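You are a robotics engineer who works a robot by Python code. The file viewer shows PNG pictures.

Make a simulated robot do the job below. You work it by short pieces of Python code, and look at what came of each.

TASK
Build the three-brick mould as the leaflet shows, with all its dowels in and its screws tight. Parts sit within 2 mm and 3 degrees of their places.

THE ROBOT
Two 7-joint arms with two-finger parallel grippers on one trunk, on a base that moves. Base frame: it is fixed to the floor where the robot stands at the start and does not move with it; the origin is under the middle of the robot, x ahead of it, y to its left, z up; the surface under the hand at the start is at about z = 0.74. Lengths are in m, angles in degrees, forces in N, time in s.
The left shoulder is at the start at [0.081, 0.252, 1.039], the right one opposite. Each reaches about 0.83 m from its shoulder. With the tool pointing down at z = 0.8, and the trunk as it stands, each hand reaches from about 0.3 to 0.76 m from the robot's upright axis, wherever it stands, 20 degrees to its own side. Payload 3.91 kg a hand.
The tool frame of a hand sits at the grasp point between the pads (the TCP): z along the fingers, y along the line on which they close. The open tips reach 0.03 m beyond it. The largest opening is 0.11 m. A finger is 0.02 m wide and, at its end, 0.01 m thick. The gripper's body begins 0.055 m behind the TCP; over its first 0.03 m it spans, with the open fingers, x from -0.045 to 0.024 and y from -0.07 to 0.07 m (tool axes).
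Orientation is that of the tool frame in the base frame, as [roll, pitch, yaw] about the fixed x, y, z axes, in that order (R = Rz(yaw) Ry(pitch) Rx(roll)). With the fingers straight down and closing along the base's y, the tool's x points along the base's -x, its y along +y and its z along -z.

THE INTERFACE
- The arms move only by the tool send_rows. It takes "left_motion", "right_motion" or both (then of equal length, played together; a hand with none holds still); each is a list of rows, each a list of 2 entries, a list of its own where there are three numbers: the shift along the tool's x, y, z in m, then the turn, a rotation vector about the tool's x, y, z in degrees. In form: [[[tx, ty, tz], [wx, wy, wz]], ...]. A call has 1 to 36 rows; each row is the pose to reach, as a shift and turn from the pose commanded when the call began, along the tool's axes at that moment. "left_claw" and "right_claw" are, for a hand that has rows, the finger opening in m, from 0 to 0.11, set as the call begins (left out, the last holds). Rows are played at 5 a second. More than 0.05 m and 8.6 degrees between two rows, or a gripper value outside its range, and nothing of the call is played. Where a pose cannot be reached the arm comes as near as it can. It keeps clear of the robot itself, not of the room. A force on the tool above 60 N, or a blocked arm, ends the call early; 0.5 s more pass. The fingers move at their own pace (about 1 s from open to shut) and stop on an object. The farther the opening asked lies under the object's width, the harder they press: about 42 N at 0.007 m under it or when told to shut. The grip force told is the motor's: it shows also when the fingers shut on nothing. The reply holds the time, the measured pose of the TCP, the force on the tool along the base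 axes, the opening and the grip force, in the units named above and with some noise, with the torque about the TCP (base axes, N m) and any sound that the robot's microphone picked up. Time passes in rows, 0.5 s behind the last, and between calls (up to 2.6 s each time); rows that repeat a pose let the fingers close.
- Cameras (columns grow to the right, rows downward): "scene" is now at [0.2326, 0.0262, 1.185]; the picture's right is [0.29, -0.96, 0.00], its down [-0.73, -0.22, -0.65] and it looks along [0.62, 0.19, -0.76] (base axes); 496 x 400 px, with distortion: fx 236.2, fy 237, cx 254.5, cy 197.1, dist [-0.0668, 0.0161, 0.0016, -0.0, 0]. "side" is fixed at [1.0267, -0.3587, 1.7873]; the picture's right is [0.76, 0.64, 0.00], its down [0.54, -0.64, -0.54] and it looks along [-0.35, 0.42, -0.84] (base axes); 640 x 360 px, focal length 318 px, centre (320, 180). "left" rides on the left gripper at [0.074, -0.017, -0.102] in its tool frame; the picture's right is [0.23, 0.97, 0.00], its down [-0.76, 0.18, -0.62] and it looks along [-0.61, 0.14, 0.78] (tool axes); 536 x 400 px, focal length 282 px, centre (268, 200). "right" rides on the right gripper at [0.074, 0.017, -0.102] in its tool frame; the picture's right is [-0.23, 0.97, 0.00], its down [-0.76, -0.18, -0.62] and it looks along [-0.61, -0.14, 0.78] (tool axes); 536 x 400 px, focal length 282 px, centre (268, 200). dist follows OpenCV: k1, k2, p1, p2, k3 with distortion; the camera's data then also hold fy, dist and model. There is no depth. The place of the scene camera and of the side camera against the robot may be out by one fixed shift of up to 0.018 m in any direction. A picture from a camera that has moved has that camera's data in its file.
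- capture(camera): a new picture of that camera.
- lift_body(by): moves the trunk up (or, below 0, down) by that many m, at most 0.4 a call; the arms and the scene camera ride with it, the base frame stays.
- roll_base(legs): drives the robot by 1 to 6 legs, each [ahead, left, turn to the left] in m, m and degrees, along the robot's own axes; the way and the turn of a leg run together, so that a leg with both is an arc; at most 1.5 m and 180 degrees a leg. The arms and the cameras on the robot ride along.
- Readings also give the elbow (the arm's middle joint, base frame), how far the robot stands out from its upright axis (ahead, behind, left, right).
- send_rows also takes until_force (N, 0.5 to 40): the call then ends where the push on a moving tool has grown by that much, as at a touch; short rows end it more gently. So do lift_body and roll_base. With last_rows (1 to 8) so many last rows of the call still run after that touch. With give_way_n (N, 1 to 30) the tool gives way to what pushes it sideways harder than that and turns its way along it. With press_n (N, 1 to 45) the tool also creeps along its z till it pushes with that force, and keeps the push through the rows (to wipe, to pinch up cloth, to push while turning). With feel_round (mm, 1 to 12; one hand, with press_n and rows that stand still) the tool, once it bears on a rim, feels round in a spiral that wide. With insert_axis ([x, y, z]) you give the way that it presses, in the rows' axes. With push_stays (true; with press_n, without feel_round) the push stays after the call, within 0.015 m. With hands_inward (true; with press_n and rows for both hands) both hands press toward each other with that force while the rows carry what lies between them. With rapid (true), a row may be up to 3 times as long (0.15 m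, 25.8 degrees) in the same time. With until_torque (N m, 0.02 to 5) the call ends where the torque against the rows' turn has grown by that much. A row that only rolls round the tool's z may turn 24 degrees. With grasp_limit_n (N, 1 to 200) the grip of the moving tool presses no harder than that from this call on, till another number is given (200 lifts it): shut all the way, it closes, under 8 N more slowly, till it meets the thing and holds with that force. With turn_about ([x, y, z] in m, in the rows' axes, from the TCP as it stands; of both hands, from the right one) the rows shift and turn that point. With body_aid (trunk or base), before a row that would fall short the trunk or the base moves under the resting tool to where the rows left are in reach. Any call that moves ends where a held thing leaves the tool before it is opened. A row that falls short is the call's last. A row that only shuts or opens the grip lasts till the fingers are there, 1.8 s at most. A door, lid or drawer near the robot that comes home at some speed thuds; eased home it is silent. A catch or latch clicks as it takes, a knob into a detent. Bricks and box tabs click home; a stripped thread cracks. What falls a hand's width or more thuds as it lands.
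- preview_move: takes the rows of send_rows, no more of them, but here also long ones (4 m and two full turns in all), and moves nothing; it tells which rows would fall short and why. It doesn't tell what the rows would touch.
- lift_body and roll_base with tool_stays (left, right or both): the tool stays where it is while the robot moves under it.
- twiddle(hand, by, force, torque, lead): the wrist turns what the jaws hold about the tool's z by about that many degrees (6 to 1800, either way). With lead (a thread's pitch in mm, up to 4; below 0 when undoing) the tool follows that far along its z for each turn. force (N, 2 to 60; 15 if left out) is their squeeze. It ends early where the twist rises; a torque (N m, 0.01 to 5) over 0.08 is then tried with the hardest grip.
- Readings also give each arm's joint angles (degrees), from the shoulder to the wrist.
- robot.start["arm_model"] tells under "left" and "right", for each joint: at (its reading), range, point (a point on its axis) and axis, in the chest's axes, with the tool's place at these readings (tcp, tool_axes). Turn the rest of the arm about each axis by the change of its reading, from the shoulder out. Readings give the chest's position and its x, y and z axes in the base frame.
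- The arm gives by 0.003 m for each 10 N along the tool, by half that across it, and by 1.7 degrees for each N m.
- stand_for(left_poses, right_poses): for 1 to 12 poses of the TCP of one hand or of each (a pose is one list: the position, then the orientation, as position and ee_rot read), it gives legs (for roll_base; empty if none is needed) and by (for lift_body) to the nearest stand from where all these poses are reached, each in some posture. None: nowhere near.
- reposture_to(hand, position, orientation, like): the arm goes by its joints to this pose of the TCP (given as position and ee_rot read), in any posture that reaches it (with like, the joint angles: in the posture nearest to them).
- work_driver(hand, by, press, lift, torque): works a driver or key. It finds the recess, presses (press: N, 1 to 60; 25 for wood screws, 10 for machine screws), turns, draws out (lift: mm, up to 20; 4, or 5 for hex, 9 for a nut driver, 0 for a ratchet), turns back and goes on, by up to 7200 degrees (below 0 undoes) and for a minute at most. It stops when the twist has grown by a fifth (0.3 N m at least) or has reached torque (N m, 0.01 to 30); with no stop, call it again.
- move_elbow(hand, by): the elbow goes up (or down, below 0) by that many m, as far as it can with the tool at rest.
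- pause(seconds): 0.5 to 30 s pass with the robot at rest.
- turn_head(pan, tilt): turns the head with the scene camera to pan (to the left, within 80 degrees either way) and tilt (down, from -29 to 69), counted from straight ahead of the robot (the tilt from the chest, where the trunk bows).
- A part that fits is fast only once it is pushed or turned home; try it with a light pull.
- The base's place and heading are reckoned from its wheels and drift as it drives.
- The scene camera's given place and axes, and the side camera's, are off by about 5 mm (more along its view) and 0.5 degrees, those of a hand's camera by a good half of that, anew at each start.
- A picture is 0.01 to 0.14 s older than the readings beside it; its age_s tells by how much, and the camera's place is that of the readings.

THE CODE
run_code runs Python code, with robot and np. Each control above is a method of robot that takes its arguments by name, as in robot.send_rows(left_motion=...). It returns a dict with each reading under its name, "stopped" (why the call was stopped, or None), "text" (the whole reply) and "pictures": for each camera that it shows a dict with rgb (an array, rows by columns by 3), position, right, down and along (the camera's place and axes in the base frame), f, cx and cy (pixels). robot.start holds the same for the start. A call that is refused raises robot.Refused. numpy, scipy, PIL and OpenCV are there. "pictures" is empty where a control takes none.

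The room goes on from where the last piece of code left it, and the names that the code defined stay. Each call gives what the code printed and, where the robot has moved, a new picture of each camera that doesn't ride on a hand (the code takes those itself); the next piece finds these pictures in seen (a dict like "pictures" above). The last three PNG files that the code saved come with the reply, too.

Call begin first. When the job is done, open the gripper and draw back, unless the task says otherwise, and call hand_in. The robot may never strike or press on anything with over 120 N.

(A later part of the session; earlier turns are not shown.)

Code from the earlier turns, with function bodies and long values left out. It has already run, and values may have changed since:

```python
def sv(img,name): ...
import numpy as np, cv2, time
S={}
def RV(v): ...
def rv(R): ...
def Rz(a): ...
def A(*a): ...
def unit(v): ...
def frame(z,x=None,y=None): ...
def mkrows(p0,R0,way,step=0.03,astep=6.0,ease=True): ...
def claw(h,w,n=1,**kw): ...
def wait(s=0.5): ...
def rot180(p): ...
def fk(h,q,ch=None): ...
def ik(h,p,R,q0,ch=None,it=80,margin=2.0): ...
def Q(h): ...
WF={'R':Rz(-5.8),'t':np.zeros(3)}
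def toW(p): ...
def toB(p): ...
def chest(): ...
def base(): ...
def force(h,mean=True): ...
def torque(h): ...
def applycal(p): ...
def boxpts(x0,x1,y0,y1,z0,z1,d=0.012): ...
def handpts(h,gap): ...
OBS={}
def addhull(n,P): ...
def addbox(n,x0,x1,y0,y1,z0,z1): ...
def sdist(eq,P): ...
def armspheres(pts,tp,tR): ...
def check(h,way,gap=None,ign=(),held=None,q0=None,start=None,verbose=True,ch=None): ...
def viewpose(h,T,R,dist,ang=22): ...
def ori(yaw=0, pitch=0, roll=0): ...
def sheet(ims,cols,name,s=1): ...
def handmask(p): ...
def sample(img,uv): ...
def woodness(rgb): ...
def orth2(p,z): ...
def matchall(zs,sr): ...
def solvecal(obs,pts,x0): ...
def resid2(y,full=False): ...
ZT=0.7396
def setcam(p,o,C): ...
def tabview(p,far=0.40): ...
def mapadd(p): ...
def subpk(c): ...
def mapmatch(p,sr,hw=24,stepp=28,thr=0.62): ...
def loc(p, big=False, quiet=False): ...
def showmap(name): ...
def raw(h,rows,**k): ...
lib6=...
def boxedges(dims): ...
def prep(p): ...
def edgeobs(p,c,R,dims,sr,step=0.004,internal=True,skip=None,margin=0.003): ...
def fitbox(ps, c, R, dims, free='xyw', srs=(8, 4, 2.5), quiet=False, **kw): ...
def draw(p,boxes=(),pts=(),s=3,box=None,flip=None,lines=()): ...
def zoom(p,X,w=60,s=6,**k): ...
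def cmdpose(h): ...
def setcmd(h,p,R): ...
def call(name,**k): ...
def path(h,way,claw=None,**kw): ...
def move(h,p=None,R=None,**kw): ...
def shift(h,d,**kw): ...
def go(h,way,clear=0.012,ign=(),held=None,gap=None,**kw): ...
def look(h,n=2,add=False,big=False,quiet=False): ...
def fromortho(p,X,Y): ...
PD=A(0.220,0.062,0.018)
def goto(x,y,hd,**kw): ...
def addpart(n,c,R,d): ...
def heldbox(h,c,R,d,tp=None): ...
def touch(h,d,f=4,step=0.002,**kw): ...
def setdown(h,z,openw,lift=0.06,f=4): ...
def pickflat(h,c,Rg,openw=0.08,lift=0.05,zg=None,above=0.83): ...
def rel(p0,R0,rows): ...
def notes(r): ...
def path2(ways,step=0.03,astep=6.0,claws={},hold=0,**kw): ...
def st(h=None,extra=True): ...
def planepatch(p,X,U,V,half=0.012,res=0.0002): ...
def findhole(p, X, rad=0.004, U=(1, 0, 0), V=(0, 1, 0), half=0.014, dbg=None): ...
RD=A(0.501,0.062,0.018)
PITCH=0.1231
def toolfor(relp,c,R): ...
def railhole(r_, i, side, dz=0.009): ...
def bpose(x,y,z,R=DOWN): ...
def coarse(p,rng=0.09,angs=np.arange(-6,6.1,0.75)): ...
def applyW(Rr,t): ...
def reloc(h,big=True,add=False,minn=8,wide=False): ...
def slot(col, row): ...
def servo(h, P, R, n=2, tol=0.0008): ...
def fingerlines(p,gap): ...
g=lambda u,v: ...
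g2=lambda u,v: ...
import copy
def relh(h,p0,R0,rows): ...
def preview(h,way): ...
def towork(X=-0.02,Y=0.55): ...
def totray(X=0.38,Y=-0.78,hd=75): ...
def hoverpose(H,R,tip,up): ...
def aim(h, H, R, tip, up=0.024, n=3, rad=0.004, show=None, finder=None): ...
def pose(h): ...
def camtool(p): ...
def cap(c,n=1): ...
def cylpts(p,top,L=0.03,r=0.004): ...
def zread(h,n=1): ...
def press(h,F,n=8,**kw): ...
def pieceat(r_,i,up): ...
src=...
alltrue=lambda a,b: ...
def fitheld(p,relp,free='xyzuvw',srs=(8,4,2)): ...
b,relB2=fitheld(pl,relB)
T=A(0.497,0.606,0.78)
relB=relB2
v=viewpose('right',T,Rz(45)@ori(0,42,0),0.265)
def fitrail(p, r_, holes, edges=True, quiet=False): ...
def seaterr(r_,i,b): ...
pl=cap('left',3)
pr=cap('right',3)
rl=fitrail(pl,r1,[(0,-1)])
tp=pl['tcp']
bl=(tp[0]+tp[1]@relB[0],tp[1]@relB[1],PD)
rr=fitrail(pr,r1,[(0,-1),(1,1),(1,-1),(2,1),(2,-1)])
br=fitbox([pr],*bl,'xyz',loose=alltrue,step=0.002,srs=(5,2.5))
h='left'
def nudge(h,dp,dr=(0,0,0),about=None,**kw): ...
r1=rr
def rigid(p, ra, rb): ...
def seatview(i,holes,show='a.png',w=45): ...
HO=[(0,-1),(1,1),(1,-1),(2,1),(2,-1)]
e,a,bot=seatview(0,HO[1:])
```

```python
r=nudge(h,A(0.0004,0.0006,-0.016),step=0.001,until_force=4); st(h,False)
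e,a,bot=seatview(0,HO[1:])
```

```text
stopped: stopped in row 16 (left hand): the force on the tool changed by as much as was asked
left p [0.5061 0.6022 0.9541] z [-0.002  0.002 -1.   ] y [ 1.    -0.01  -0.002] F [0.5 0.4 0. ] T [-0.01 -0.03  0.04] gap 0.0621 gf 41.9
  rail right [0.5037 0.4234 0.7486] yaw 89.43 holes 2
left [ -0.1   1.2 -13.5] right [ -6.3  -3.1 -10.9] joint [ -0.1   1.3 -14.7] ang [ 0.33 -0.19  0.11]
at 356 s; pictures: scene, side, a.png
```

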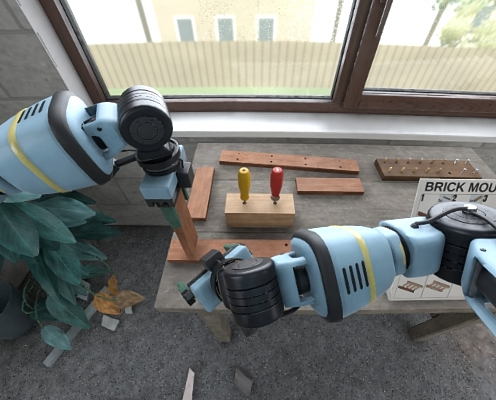

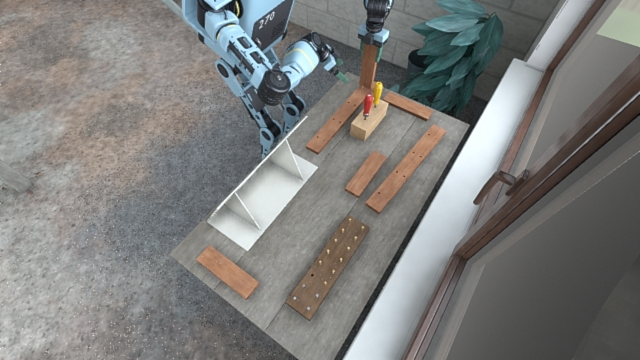

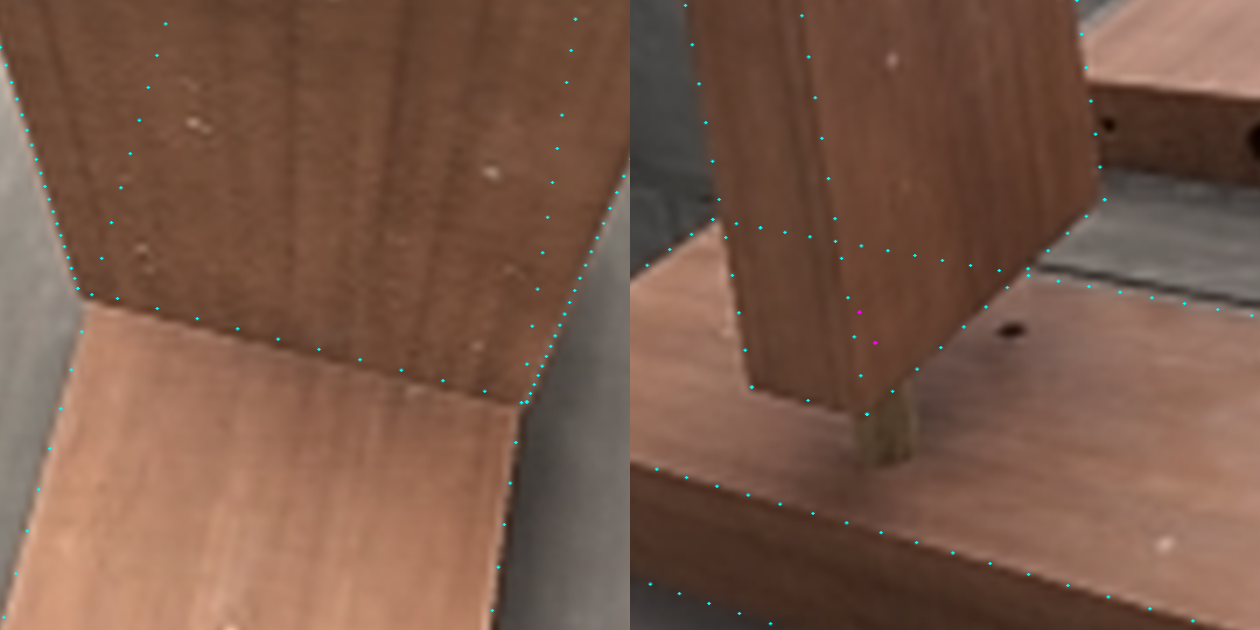

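```python
ims=[]
for F in(12,20,28):
    press(h,F,8); st(h,False)
    pr=cap('right',2); ims.append(zoom(pr,railhole(r1,0,0,0.02),45,5,boxes=[]))
sheet(ims,3,'a.png')
pl=cap('left',2); b,rl_=fitheld(pl,relB,srs=(16,8,3)); print(rl_[0],rv(rl_[1]@relB[1].T)); sv(draw(pl,[b],s=2,box=(100,0,460,300)),'b.png')
```

```text
left p [0.507  0.6019 0.9513] z [-0.003  0.002 -1.   ] y [ 1.    -0.012 -0.003] F [-0.3 -0.6  7.6] T [-0.11  0.11  0.04] gap 0.0621 gf 42.4
left p [0.506  0.6018 0.948 ] z [-0.003  0.002 -1.   ] y [ 1.    -0.012 -0.003] F [-1.2  0.  16. ] T [-0.11  0.27  0.07] gap 0.0621 gf 42.0
left p [0.5074 0.6022 0.9445] z [-0.003  0.004 -1.   ] y [ 1.    -0.01  -0.003] F [-2.4  0.9 23.8] T [-0.06  0.4   0.05] gap 0.0621 gf 41.8
  box c [0.5062 0.6068 0.8706] rv [ 69.82  69.23 -69.98] dims [0.22  0.062 0.018] n 287 med 0.36 sd [0.04 0.09 0.19 0.06 0.03 0.15]
[0.0038 0.0005 0.0734] [0.0879 0.2507 0.2081]
at 362 s; pictures: scene, side, a.png, b.png
```

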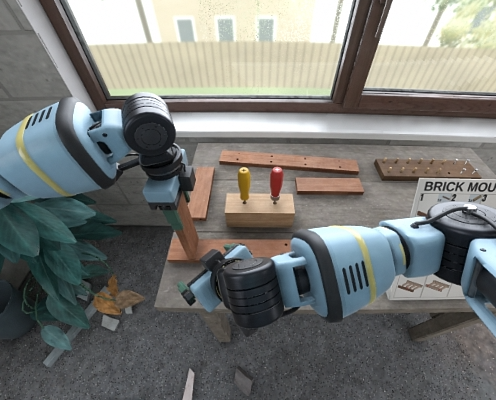

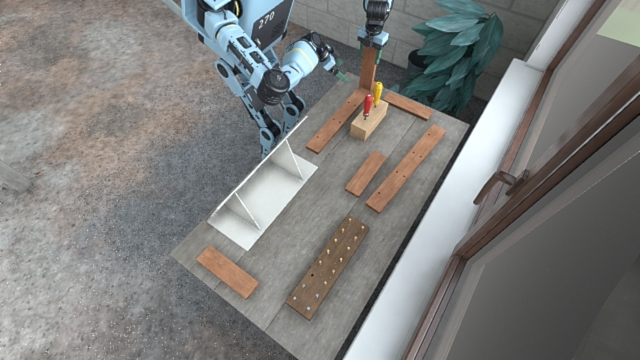

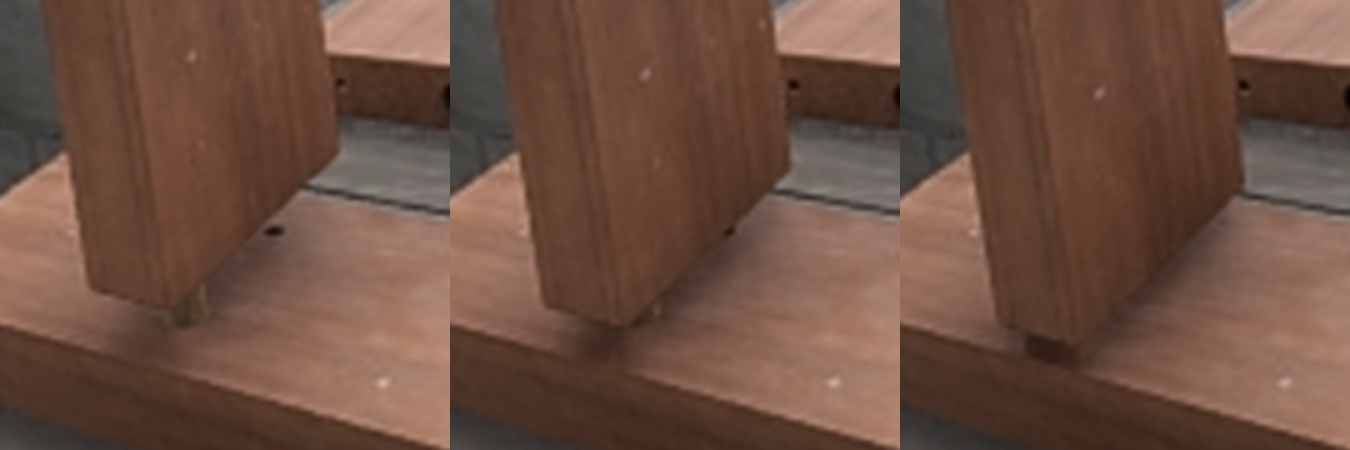

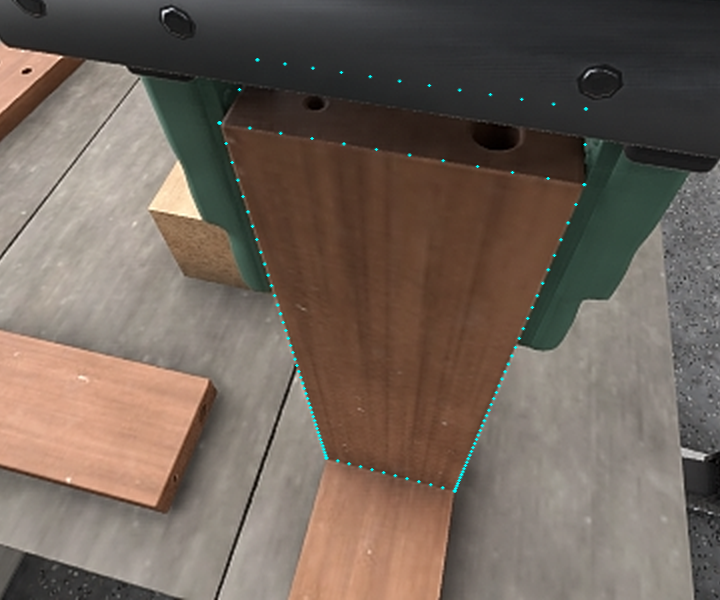

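```python
ims=[]
for F in(34,40,44):
    press(h,F,8); st(h,False)
    pr=cap('right',2); ims.append(zoom(pr,railhole(r1,0,0,0.02),45,5,boxes=[]))
sheet(ims,3,'a.png')
pl=cap('left',2); b,rl_=fitheld(pl,relB,srs=(16,8,3)); print(rl_[0],rv(rl_[1]@relB[1].T))
```

```text
left p [0.5061 0.6026 0.9412] z [-0.005  0.004 -1.   ] y [ 1.    -0.01  -0.005] F [-2.6  1.2 30.7] T [-0.03  0.42  0.04] gap 0.0621 gf 41.6
left p [0.5074 0.6011 0.9379] z [ 0.     0.007 -1.   ] y [ 1.    -0.008 -0.   ] F [-3.3  1.5 35.7] T [0.14 0.42 0.06] gap 0.0621 gf 42.3
left p [0.506  0.6021 0.9249] z [-0.002  0.004 -1.   ] y [ 1.    -0.014 -0.002] F [-3.9 -0.1 35.8] T [ 0.21  0.54 -0.02] gap 0.0616 gf 41.7
  box c [0.5057 0.6075 0.8481] rv [ 69.33  68.73 -69.91] dims [0.22  0.062 0.018] n 275 med 0.23 sd [0.04 0.09 0.1  0.06 0.03 0.19]
[0.0042 0.0006 0.0784] [ 0.0457 -0.448  -0.002 ]
at 367 s; pictures: scene, side, a.png
```

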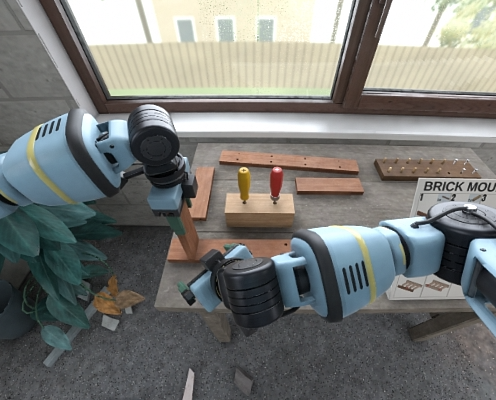

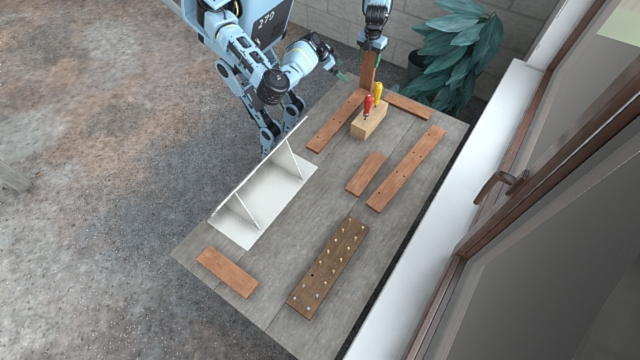

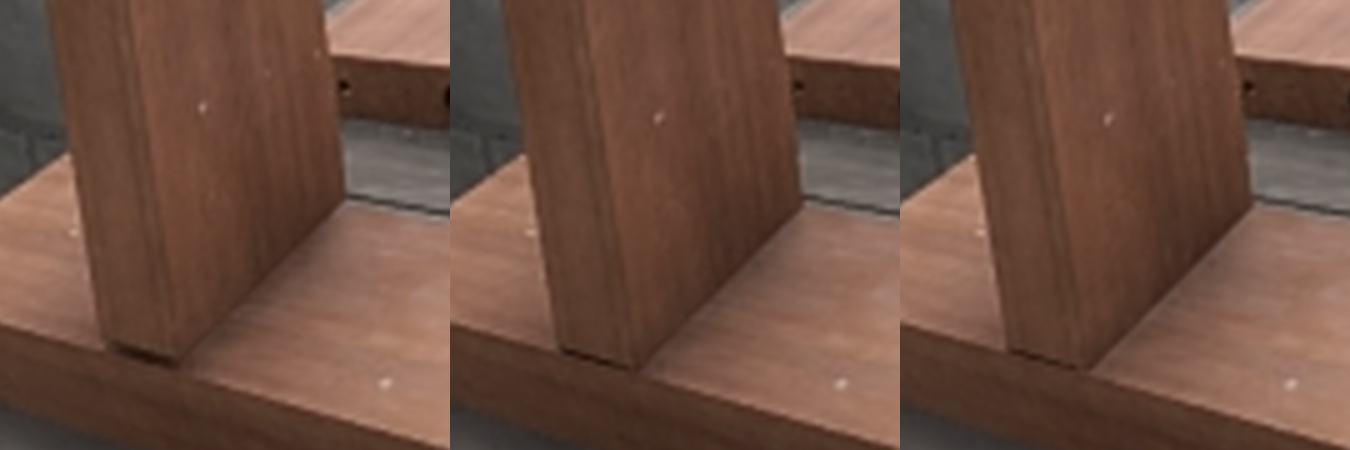

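```python
ims=[]
for F in(44,45):
    press(h,F,12); st(h,False)
    pr=cap('right',3); ims.append(zoom(pr,railhole(r1,0,1,0.012),25,9,boxes=[]))
press(h,3,8); st(h,False)
claw(h,0.085,2); shift(h,[0,0,0.11],step=0.015); st(h,False)
pr=cap('right',3); ims.append(zoom(pr,railhole(r1,0,1,0.012),25,9,boxes=[]))
sheet(ims,3,'a.png')
pl=cap('left',3); r1=fitrail(pr,r1,HO[1:])
b=fitbox([pl,pr],*pieceat(r1,0,0),PD,'xyzuvw',loose=alltrue,srs=(5,2.5)); print(seaterr(r1,0,b))
sheet([draw(pl,[b,r1],s=2,box=(100,0,460,260)),draw(pr,[b,r1],s=2,box=(100,0,460,260))],2,'b.png')
```

```text
left p [0.5055 0.6014 0.9221] z [ 0.     0.007 -1.   ] y [ 1.   -0.01  0.  ] F [-3.8  0.5 41. ] T [0.18 0.51 0.03] gap 0.0618 gf 42.1
left p [0.5055 0.6013 0.9221] z [ 0.     0.007 -1.   ] y [ 1.    -0.012 -0.   ] F [-4.   0.9 43.1] T [0.23 0.5  0.05] gap 0.0618 gf 41.8
left p [0.5054 0.6019 0.9221] z [ 0.     0.003 -1.   ] y [ 1.   -0.01 -0.  ] F [-1.2 -2.   8.3] T [-0.12  0.02  0.03] gap 0.0618 gf 41.8
left p [0.5064 0.602  1.0308] z [-0.002  0.007 -1.   ] y [ 1.    -0.01  -0.002] F [ 0.   0.3 -0.7] T [-0.04  0.02  0.02] gap 0.0849 gf 0.1
  rail right [0.5042 0.4243 0.7486] yaw 89.53 holes 2
  box c [0.5053 0.608  0.8684] rv [ 68.93  69.71 -68.88] dims [0.22  0.062 0.018] n 226 med 0.18 sd [0.06 0.08 0.24 0.07 0.05 0.17]
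(array([ 0.0006,  0.0006, -0.0008]), array([-0.1342, -0.092 , -1.0236]))
at 377 s; pictures: scene, side, a.png, b.png
```

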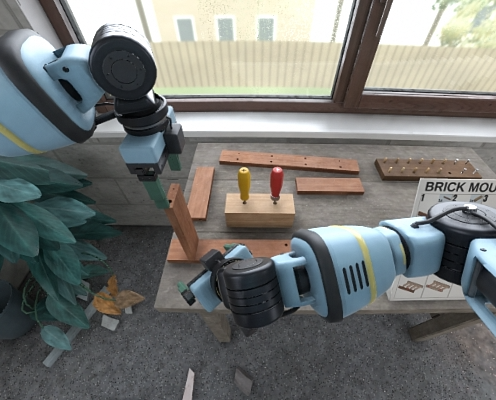

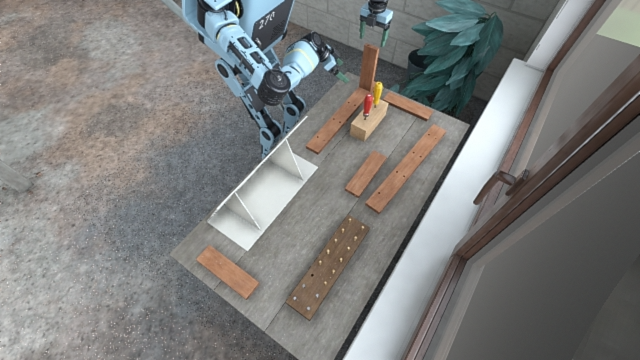

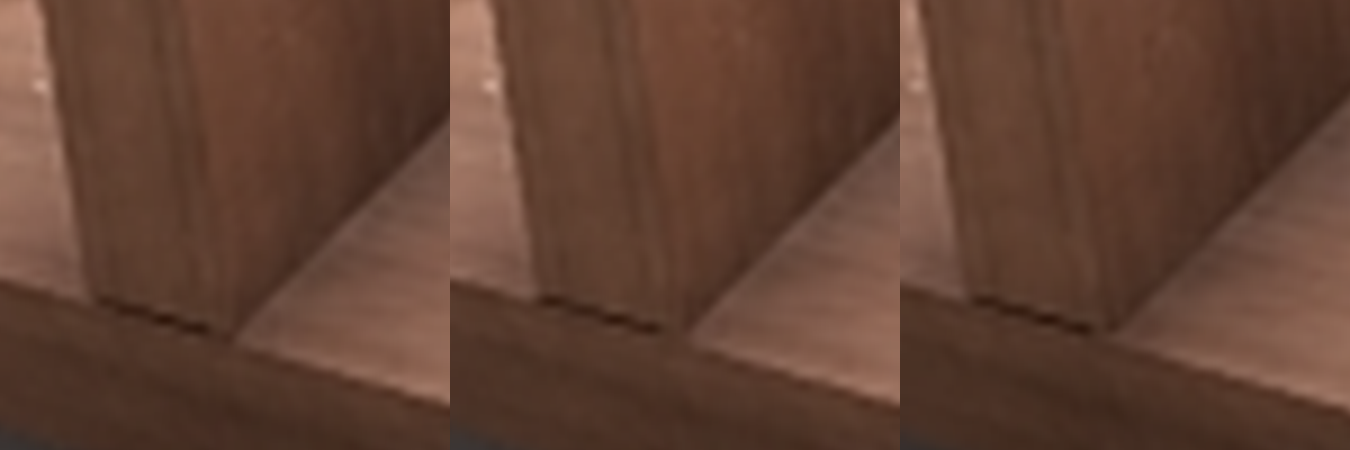

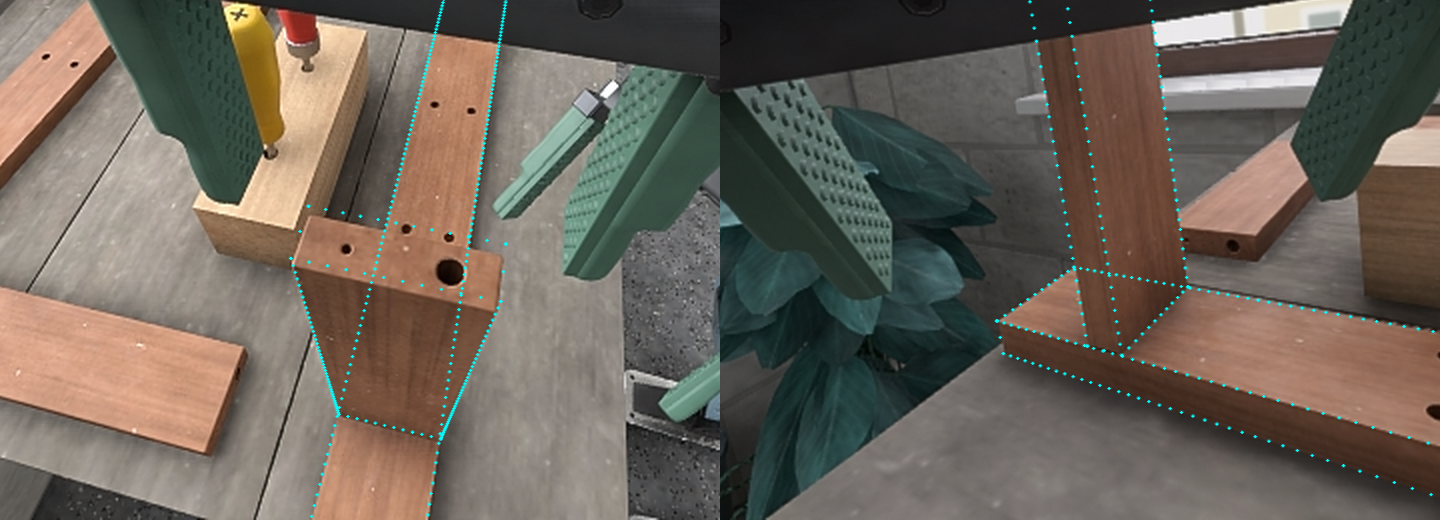

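```python
dbg=[]
rl=fitrail(pl,r1,[(1,1),(1,-1),(2,1),(2,-1)])
for zz in(0.9776,0.9790):
  for s_,rad in((1,.004),(-1,.0015)):
    X=railhole(rl,0,s_); X[2]=zz; f=findhole(pl,X,rad,half=0.008,dbg=dbg); print(zz,s_,f,((f[0]-X)*1000).round(1))
move('left',A(0.505,0.66,1.03),ori(-90)); pl2=cap('left',3)
for s_,rad in((1,.004),(-1,.0015)):
    X=railhole(rl,0,s_); X[2]=0.9776; f=findhole(pl2,X,rad,half=0.008,dbg=dbg); print(s_,f,((f[0]-X)*1000).round(1))
sheet(dbg,6,'a.png',1.5)
sv(draw(pl2,[(*pieceat(rl,0,0),PD),rl],s=3,box=(100,0,460,260)),'b.png')
```

```text
rail left [0.504  0.4261 0.7486] yaw 89.63 holes 4
0.9776 1 (array([0.4895, 0.6106, 0.9776]), np.float64(0.004131396719510603), 0.8475136160850525) [ 0.4 -0.2  0. ]
0.9776 -1 (array([0.5212, 0.6103, 0.9776]), np.float64(0.0015268872693799441), 0.8322977423667908) [ 0.  -0.3  0. ]
0.979 1 (array([0.4896, 0.6112, 0.979 ]), np.float64(0.004092889728980869), 0.84529048204422) [0.4 0.4 0. ]
0.979 -1 (array([0.5209, 0.611 , 0.979 ]), np.float64(0.001513730788757085), 0.8322099447250366) [-0.2  0.3  0. ]
1 (array([0.4897, 0.6106, 0.9776]), np.float64(0.004088757696689426), 0.8317705988883972) [ 0.5 -0.3  0. ]
-1 (array([0.5214, 0.6103, 0.9776]), np.float64(0.001428102534838072), 0.7654130458831787) [ 0.2 -0.3  0. ]
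at 378 s; pictures: scene, side, a.png, b.png
```

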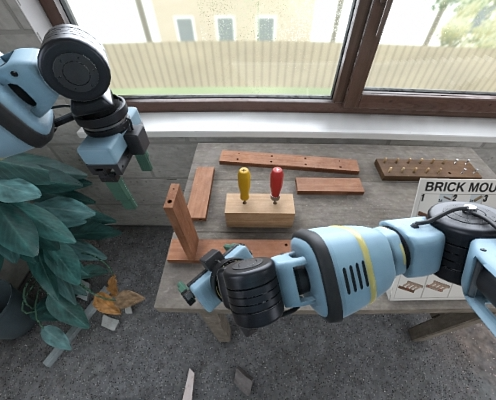

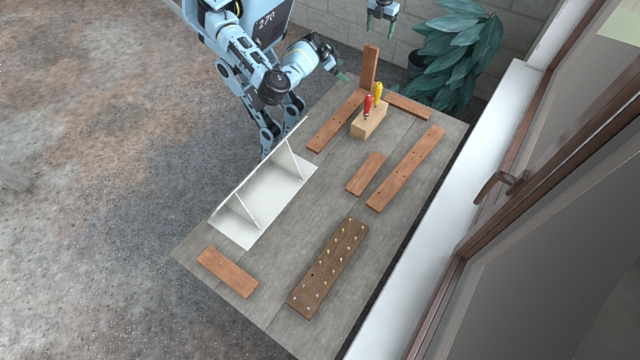

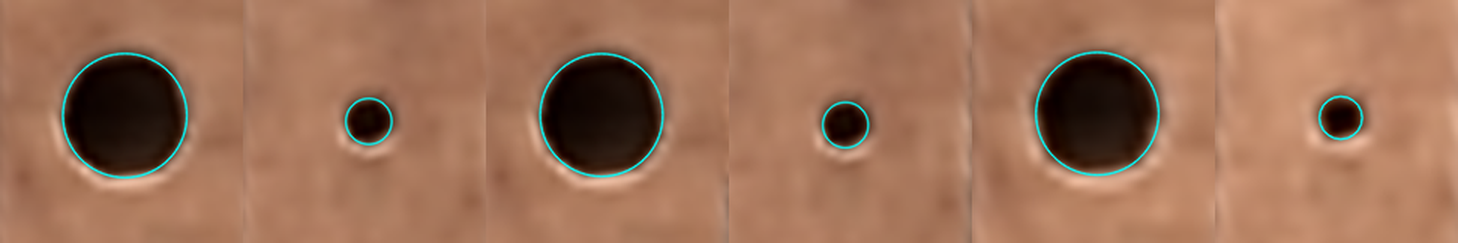

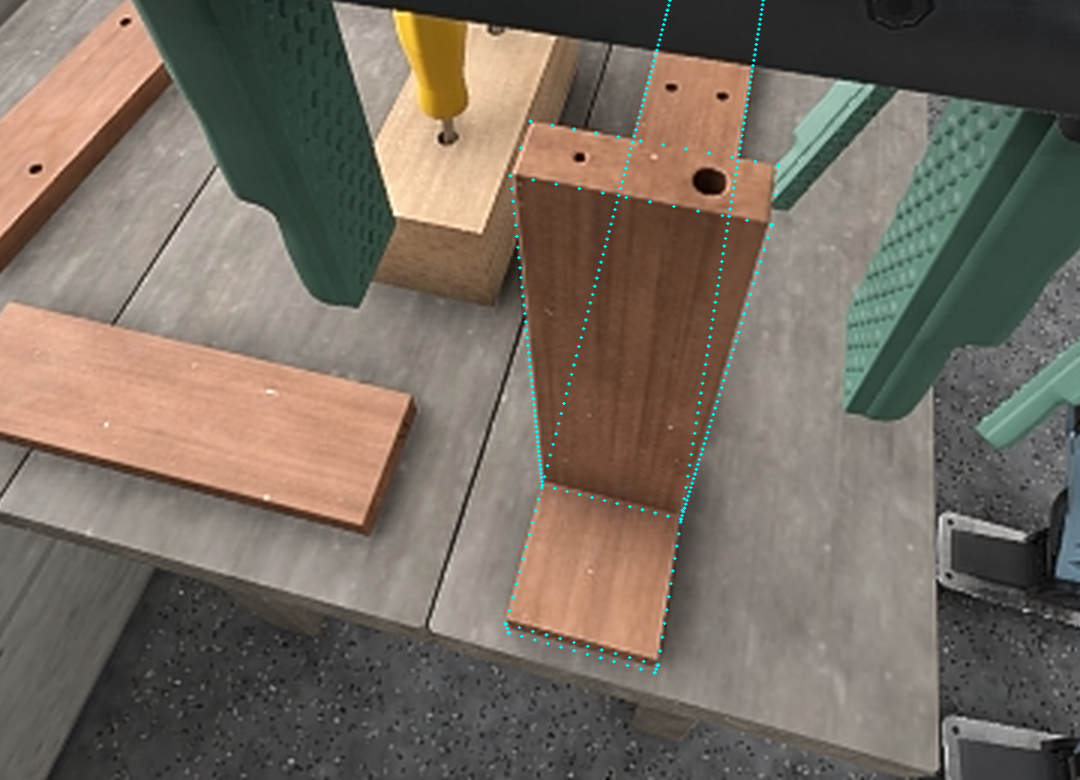

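```python
r1=(rl[0]-A(0,0.001,0),rl[1],RD); addpart('r1',*r1); addpart('piece',*pieceat(r1,0,0),PD)
go('right',[(A(0.40,0.40,0.98),ori(30,15,0)),(A(0.38,0.27,1.10),ori(0))])
go('left',[(A(0.48,0.66,1.06),ori(-45)),(A(0.46,0.66,1.08),ori(0))])
goto(-0.12,0.34,0); print(base())
go('right',[(A(0.40,0.28,1.08),ori(0)),(A(0.42,0.30,0.93),ori(0))]); p=reloc('right'); r1=fitrail(p,r1,[(2,1),(2,-1),(3,1),(3,-1)])
go('right',[(A(0.33,0.22,1.08),ori(0))])
def arc(P,R,piv,ax,angs): return [(piv+RV(np.array(ax)*a)@(P-piv),RV(np.array(ax)*a)@R) for a in angs]
yw=rv(r1[1])[2]-90
pc_=pieceat(r1,0,0)[0]; G=A(pc_[0],pc_[1],0.957); RG=ori(yw)
piv=r1[0]+r1[1]@A(0,0.031,-0.009); ax=-r1[1][:,0]
w=[(G+A(0,0,0.08),RG),(G,RG)]+arc(G,RG,piv,ax,np.arange(10,91,10))
print(w[-1][0]); print(preview('left',w)); check('left',w,gap=0.04,ign=('piece',))
```

```text
!! right off its aim by [-2.9  0.7  1.5] 0.2 F [-0.2  0.1  0.6]
[-0.1229  0.3414  0.3196]
  loc right n 154 inl 148 med 0.05 d [ 2.82  1.1  -0.44 -0.1   0.01  0.06]
  rail right [0.5053 0.423  0.7486] yaw 89.64 holes 4
[0.2581 0.6092 0.7706]
every row is in reach
  check left ikfail 0 q [  54.   52. -106.  108.  -70.  -87.  127.] [('table/fing', 0.062), ('drivers/body', 0.072), ('drivers/fing', 0.086), ('drivers/arm', 0.095)]
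at 392 s; pictures: scene, side
```

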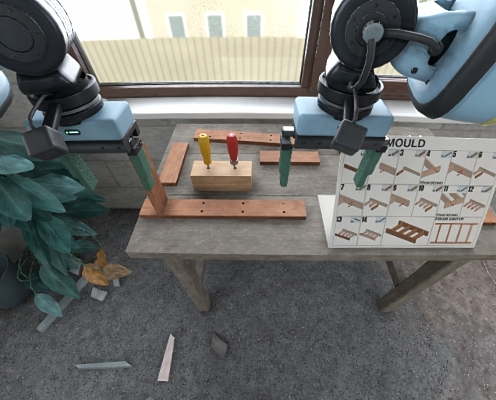

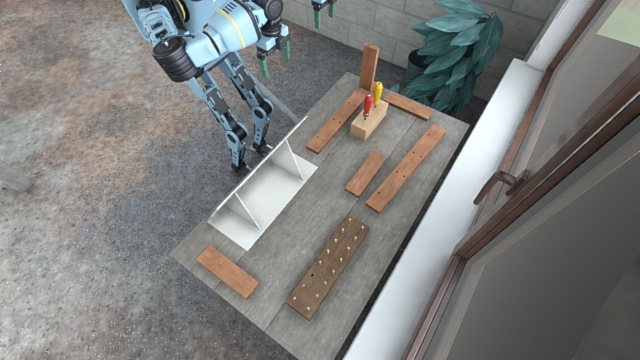

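```python
h='left'
go(h,[(G+A(0,0,0.075),RG)],claw=0.04)
p=cap(h,2); X=railhole(r1,0,1); X[2]=0.9776; f=findhole(p,X,0.004); d=f[0]-X; print('top hole offset',d*1000,'tool',p['tcp'][0],cmdpose(h)[0])
dd=(f[0]+r1[1]@A(0,-0.016,0))-p['tcp'][0]; print(dd)
r=nudge(h,A(dd[0],dd[1],G[2]-cmdpose(h)[0][2]),step=0.008,until_force=4); st(h,False)
claw(h,0.0,3); wait(1); st(h)
```

```text
top hole offset [-0.6513  1.5604  0.    ] tool [0.5071 0.6094 1.0317] [0.5068 0.6077 1.0316]
[-0.0013 -0.0002 -0.0541]
left p [0.5071 0.6064 0.956 ] z [ 0.     0.002 -1.   ] y [0.004 1.    0.002] F [-0.7 -0.4  0.3] T [ 0.02 -0.02  0.03] gap 0.0399 gf 0.0
left p [0.5071 0.6064 0.956 ] z [ 0.     0.002 -1.   ] y [0.006 1.    0.002] F [-0.2  0.  -0.4] T [-0.03  0.03 -0.03] gap 0.0176 gf 42.1
    q [106.8, 31.2, -83.7, 63.4, 84.0, -90.7, 31.3] elbow [0.229 0.743 1.146]
at 399 s; pictures: scene, side
```

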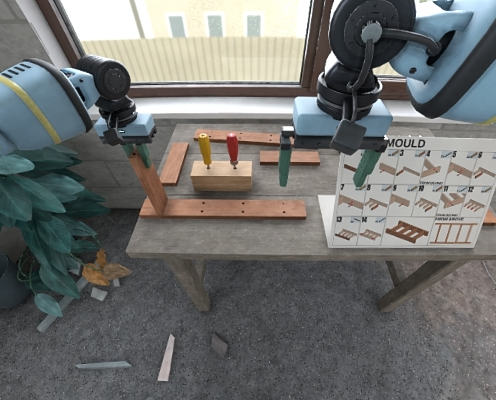

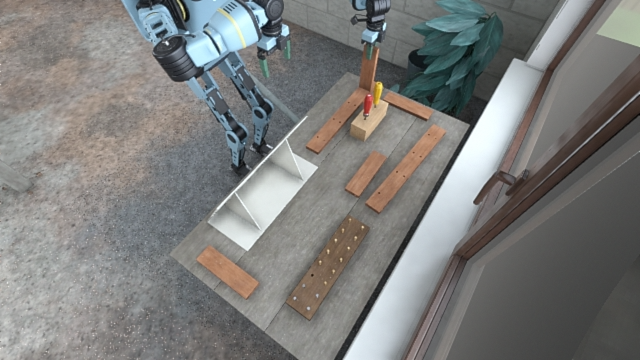

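```python
P0,R0_=cmdpose(h); piv=A(P0[0]-0.031,P0[1],P0[2]-(0.956-ZT))
def tipto(h,P0,R0,piv,ax,a0,a1,dz=0,**kw):
    angs=np.linspace(a0,a1,int(np.ceil(abs(a1-a0)/2.5))+1)[1:]
    r=path(h,[(p+A(0,0,dz),R) for p,R in arc(P0,R0,piv,ax,angs)],hold=2,**kw); print(a1,end=' '); st(h,False); return r
go('right',[(A(0.36,0.30,0.98),ori(40,20,0))])
ims=[]
for a0,a1 in((0,15),(15,35),(35,55)):
    r=tipto(h,P0,R0_,piv,ax,a0,a1,dz=-0.0005,until_force=10); ims.append(rot180(cap('right'))[130:])
    if r['stopped']: break
sheet(ims,1,'a.png',1.5)
```

```text
15 left p [0.4498 0.6063 0.9583] z [ 0.255 -0.003 -0.967] y [ 0.004  1.    -0.002] F [-0.6  0.7  1.5] T [-0.03  0.03  0.03] gap 0.0176 gf 41.7
35 left p [0.3763 0.6089 0.9343] z [ 0.575 -0.004 -0.818] y [ 0.005  1.    -0.001] F [-0.  -0.3 -0.3] T [-0.03 -0.13 -0.05] gap 0.0176 gf 41.9
55 left p [0.3171 0.609  0.8884] z [ 0.82  -0.008 -0.572] y [ 0.009  1.    -0.001] F [ 0.5 -0.2 -1.7] T [-0.02 -0.13  0.  ] gap 0.0176 gf 42.1
at 411 s; pictures: scene, side, a.png
```

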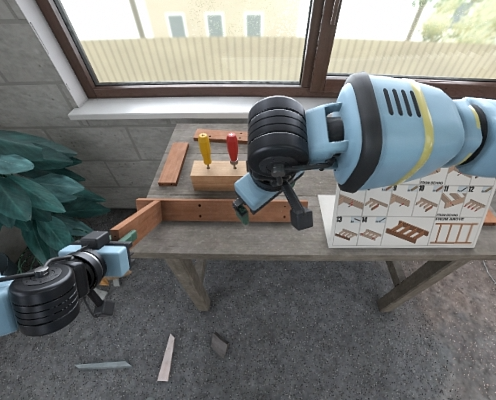

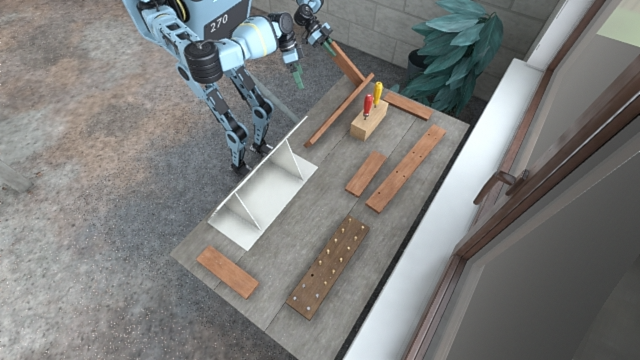

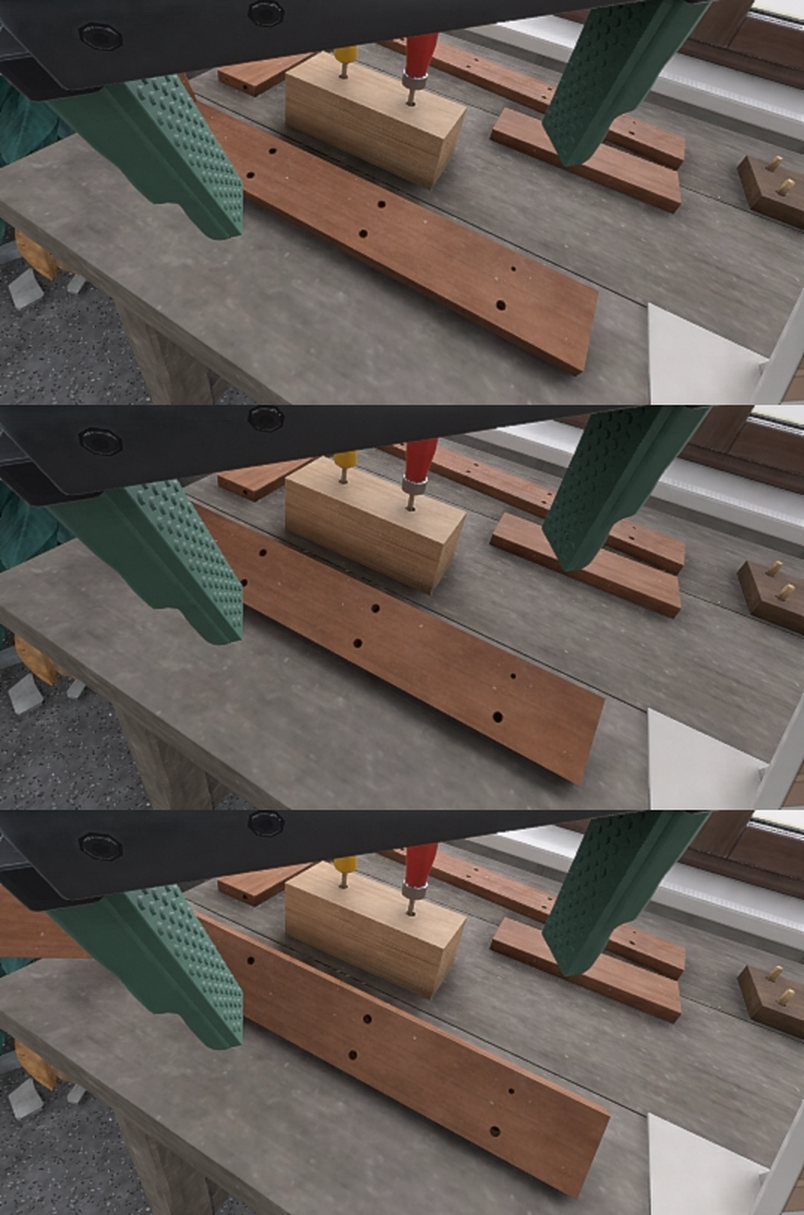

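```python
for a0,a1 in((55,75),(75,87)):
    r=tipto(h,P0,R0_,piv,ax,a0,a1,dz=-0.0005,until_force=10)
r=path(h,arc(P0,R0_,piv,ax,np.arange(87.5,90.6,0.5)),until_force=2.5); wait(1); st(h)
a=cap('right',2)
claw(h,0.024,2); wait(0.6); st(h,False); b=cap('right',2)
print('pic change',np.abs(a['rgb'].astype(int)-b['rgb']).mean())
sheet([rot180(a)[130:],rot180(b)[130:]],1,'a.png',1.8)
```

```text
75 left p [0.2746 0.6098 0.8247] z [ 0.966 -0.007 -0.257] y [ 0.007  1.    -0.001] F [-1.1  0.2 -0.4] T [-0.01 -0.1  -0.03] gap 0.0176 gf 41.6
87 left p [0.2609 0.6087 0.7809] z [ 0.999 -0.011 -0.047] y [ 0.011  1.    -0.002] F [ 0.9  0.1 -0.4] T [ 0.01 -0.25 -0.02] gap 0.0176 gf 42.5
  stopped: stopped in row 7 (left hand): the force on the tool changed by as much as was asked
left p [0.2581 0.6092 0.7698] z [ 1.    -0.006 -0.002] y [ 0.006  1.    -0.001] F [0.3 0.  0.3] T [ 0.04 -0.24  0.01] gap 0.0176 gf 42.3
    q [53.2, 52.6, -104.9, 107.9, -70.2, -85.6, 126.5] elbow [0.038 0.841 0.975]
left p [0.2581 0.6092 0.7699] z [ 1.    -0.007 -0.003] y [ 0.007  1.    -0.001] F [-0.1 -0.4 -0. ] T [-0.02 -0.03 -0.01] gap 0.0234 gf 0.1
pic change 1.5010136815920399
at 422 s; pictures: scene, side, a.png
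```

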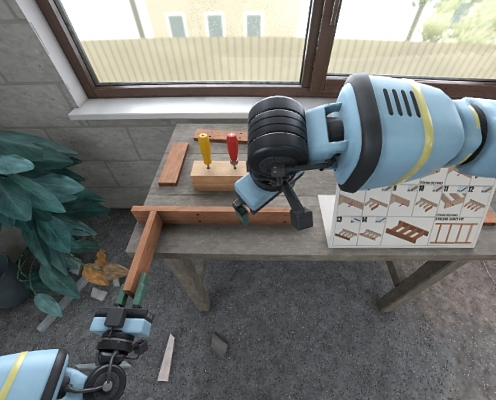

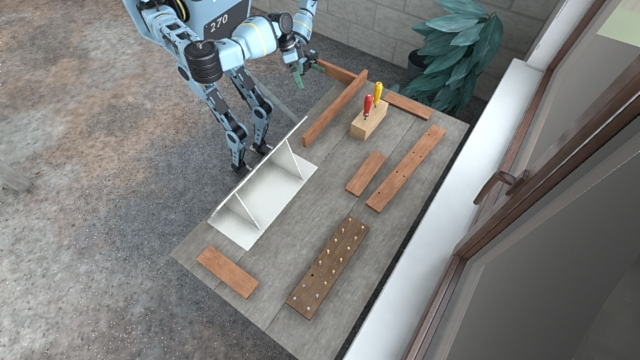

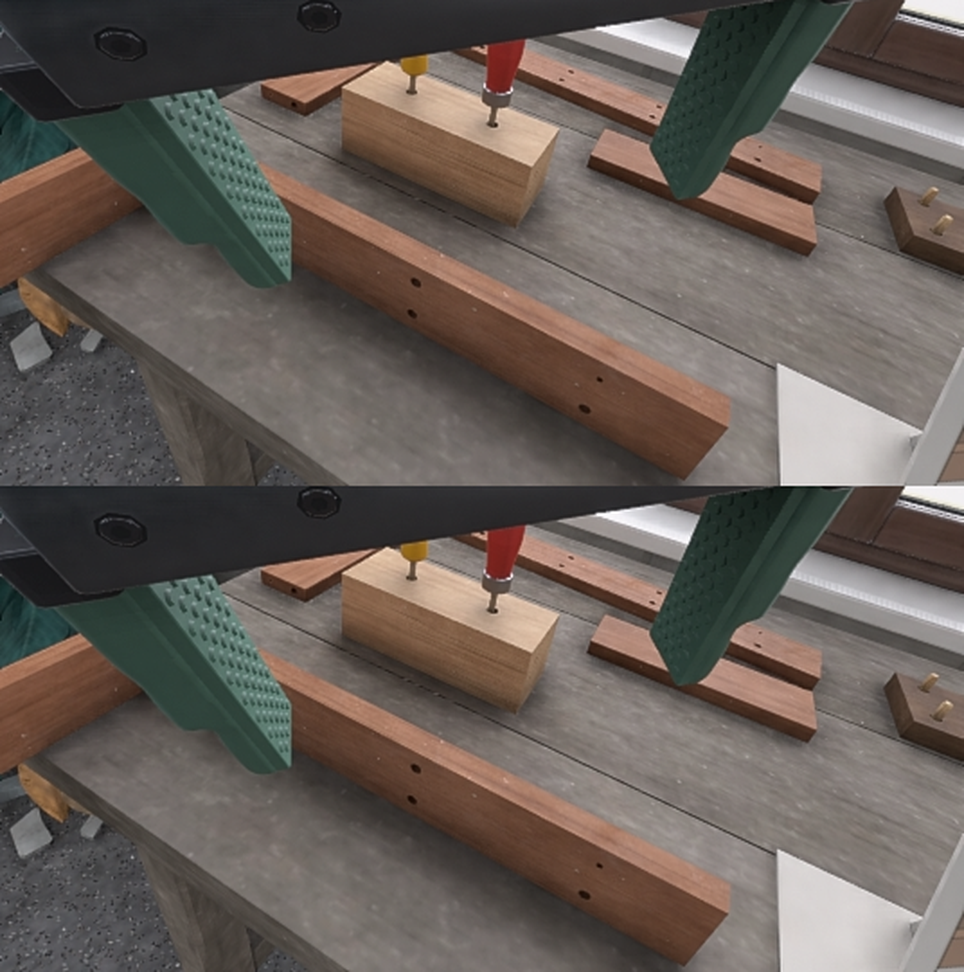

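```python
claw(h,0.05,1)
P,R=cmdpose(h)
path(h,[(P+A(-0.02,0,0.03),R),(P+A(-0.02,0,0.12),R)],step=0.015)
for n in('r1','piece'): OBS.pop(n,None)
addbox('work',0.23,0.48,0.17,0.675,0.74,0.803)
go(h,[(A(0.28,0.60,0.98),ori(0,45,0)),bpose(0.42,0.22,1.14)]); st('left')
go('right',[bpose(0.40,-0.20,1.14)])
WFW=copy.deepcopy(WF)
call('lift_body',by=0.045); print(S['chest position'])
goto(0.02,-0.72,base()[2]); goto(0.02,-0.72,20); goto(0.28,-0.74,20); print(base()); st()
go('left',[(A(0.68,-0.36,1.12),ori(20))]); st('left')
p=reloc('left',wide=True); print(base())
```

```text
check left ikfail 12 q [ 114.   46.  -63.  114.  103. -115.   71.] [('work/arm', 0.065), ('work/body', 0.074), ('work/cam', 0.076), ('work/fing', 0.084)]
left hand would fall short: row 1, 2, 3, 4 (row 1: joint 4 at its end (1 is at the shoulder); short by 0.023 m and 10.0 degrees; another posture of the arm reaches the last pose; with body_aid the robot looks for a place from which the rows are in reach)
Traceback (most recent call last):
  File "code70", line 7, in <module>
    go(h,[(A(0.28,0.60,0.98),ori(0,45,0)),bpose(0.42,0.22,1.14)]); st('left')
    ~~^^^^^^^^^^^^^^^^^^^^^^^^^^^^^^^^^^^^^^^^^^^^^^^^^^^^^^^^^^^
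RuntimeError: path not clear
at 424 s; pictures: scene, side
```

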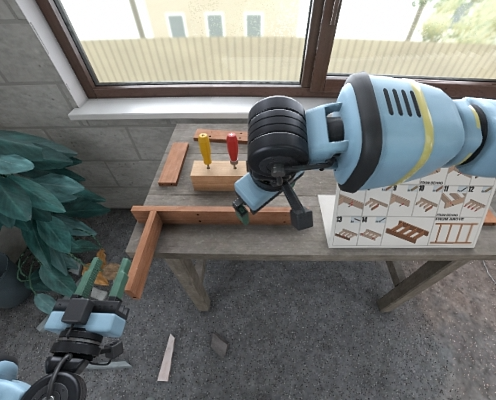

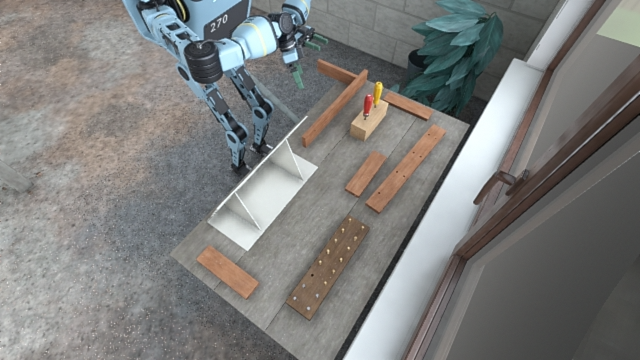

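```python
go(h,[(A(0.33,0.61,0.93),ori(0,65,0)),(A(0.40,0.61,1.02),ori(0,25,0)),bpose(0.44,0.22,1.12)]); st('left')
go('right',[bpose(0.42,-0.20,1.12)])
WFW=copy.deepcopy(WF)
call('lift_body',by=0.045); print(S['chest position'])
goto(0.02,-0.72,base()[2]); goto(0.02,-0.72,20); goto(0.28,-0.74,20); print(base()); st()
go('left',[(A(0.68,-0.36,1.12),ori(20))]); st('left')
p=reloc('left',wide=True); print(base())
```

```text
left p [0.3187 0.5656 1.1216] z [ 0.007  0.002 -1.   ] y [-0.001  1.     0.002] F [-0.7  0.8  0.1] T [-0.01  0.04  0.01] gap 0.0496 gf 0.0
    q [123.0, 47.8, -78.7, 111.4, 103.4, -104.7, 65.7] elbow [0.172 0.823 1.223]
[-0.1514, 0.3304, 1.2301]
[ 0.2808 -0.7455 19.4812]
left p [ 0.6169 -0.389   1.1657] z [ 0.003 -0.003 -1.   ] y [-0.332  0.943 -0.003] F [-1.1  0.8 -1.5] T [ 0.01 -0.01  0.04] gap 0.0496 gf 0.1
    q [101.9, 43.0, -62.1, 107.0, 95.2, -114.9, 64.3] elbow [ 0.402 -0.208  1.222]
right p [ 0.7401 -0.7932  1.1645] z [-0.003  0.003 -1.   ] y [-0.332  0.943  0.003] F [ 0.2 -0.3 -1.1] T [-0.01 -0.02 -0.03] gap 0.1099 gf 0.1
    q [101.7, 41.2, -61.7, 110.9, -82.9, 114.9, -109.2] elbow [ 0.71  -1.068  1.221]
left p [ 0.6809 -0.3608  1.1199] z [-0.    -0.004 -1.   ] y [-0.337  0.942 -0.003] F [ 0.1 -0.1  0.5] T [0.   0.01 0.01] gap 0.0496 gf 0.0
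    q [106.4, 40.7, -76.8, 92.8, 91.6, -103.7, 52.6] elbow [ 0.414 -0.222  1.239]
  coarse z 34.4 ang 0.75 [-13.  29.  -0.]
  loc left n 408 inl 404 med 0.05 d [ 0.69 -1.09 -1.98  0.16  0.03  0.16]
[ 0.2761 -0.7248 20.3941]
at 447 s; pictures: scene, side
```

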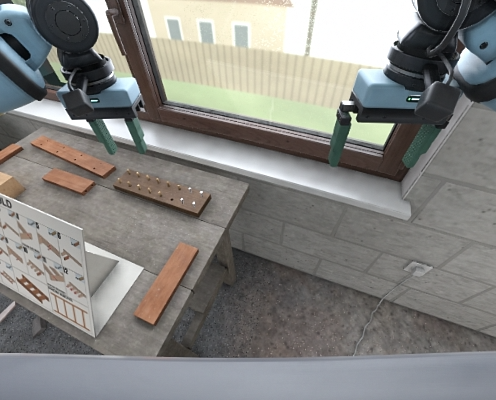

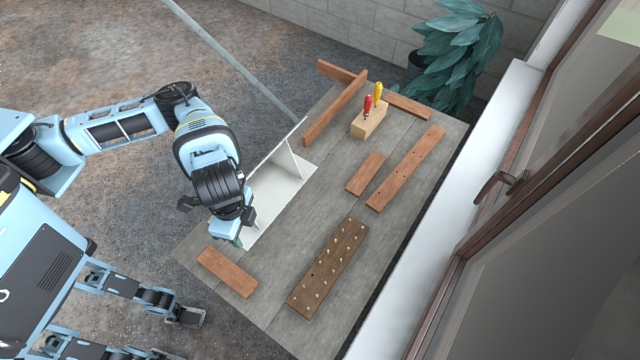

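```python
goto(0.34,-0.73,base()[2]); h='left'
Rg=ori(10); D=slot(7,0); print(D)
go(h,[(A(0.74,-0.35,0.95),Rg)],claw=0.024); st(h); p=reloc(h,add=True)
pD=fitbox([cap('right',2)],A(0.565,-0.385,ZT+.009),Rz(0),PD,'xyw',srs=(20,10,4)) if False else None
check(h,[(A(D[0],D[1],0.805),Rg)],ign=('tray',))
go(h,[(A(D[0],D[1],0.86),Rg)],ign=('tray',)); st(h)
go(h,[(A(D[0],D[1],0.826),Rg)],ign=('tray',)); st(h)
p=look(h); print('screw in fingers',p['tcpt'][1].T@(D-p['tcpt'][0]))
sv(zoom(p,D,70,6,pts=[D],lines=fingerlines(p,S['left_finger_gap'])),'a.png')
```

```text
[ 0.7962 -0.3378  0.7835]
left p [ 0.7423 -0.3499  0.9489] z [-0.005 -0.001 -1.   ] y [-0.174  0.985 -0.   ] F [-0.4 -0.5  0.5] T [-0.01 -0.02 -0.01] gap 0.0235 gf 0.2
    q [90.9, 39.2, -83.5, 91.7, 78.8, -87.7, 41.8] elbow [ 0.468 -0.213  1.16 ]
  loc left n 269 inl 269 med 0.05 d [-0.79  0.97 -0.2   0.04 -0.03 -0.03]
  check left ikfail 0 q [ 81.  24. -87.  60.  74. -73.  28.] [('leaflet/arm', -0.004), ('table/fing', 0.035), ('leaflet/cam', 0.118), ('table/body', 0.12)]
left p [ 0.7981 -0.3369  0.8602] z [-0.007 -0.001 -1.   ] y [-0.175  0.985 -0.   ] F [-0.2  0.4 -0.5] T [-0.   -0.02  0.01] gap 0.0235 gf 0.0
    q [85.6, 27.6, -86.2, 67.3, 75.7, -78.4, 30.3] elbow [ 0.504 -0.259  1.121]
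  check left ikfail 0 q [ 83.  26. -87.  64.  74. -75.  29.] [('leaflet/arm', 0.006), ('table/fing', 0.056), ('sill/arm', 0.124), ('sill/body', 0.125)]
every row is in reach
Traceback (most recent call last):
  File "code72", line 8, in <module>
    go(h,[(A(D[0],D[1],0.826),Rg)],ign=('tray',)); st(h)
    ~~^^^^^^^^^^^^^^^^^^^^^^^^^^^^^^^^^^^^^^^^^^^
RuntimeError: path not clear
at 451 s; pictures: scene, side
```

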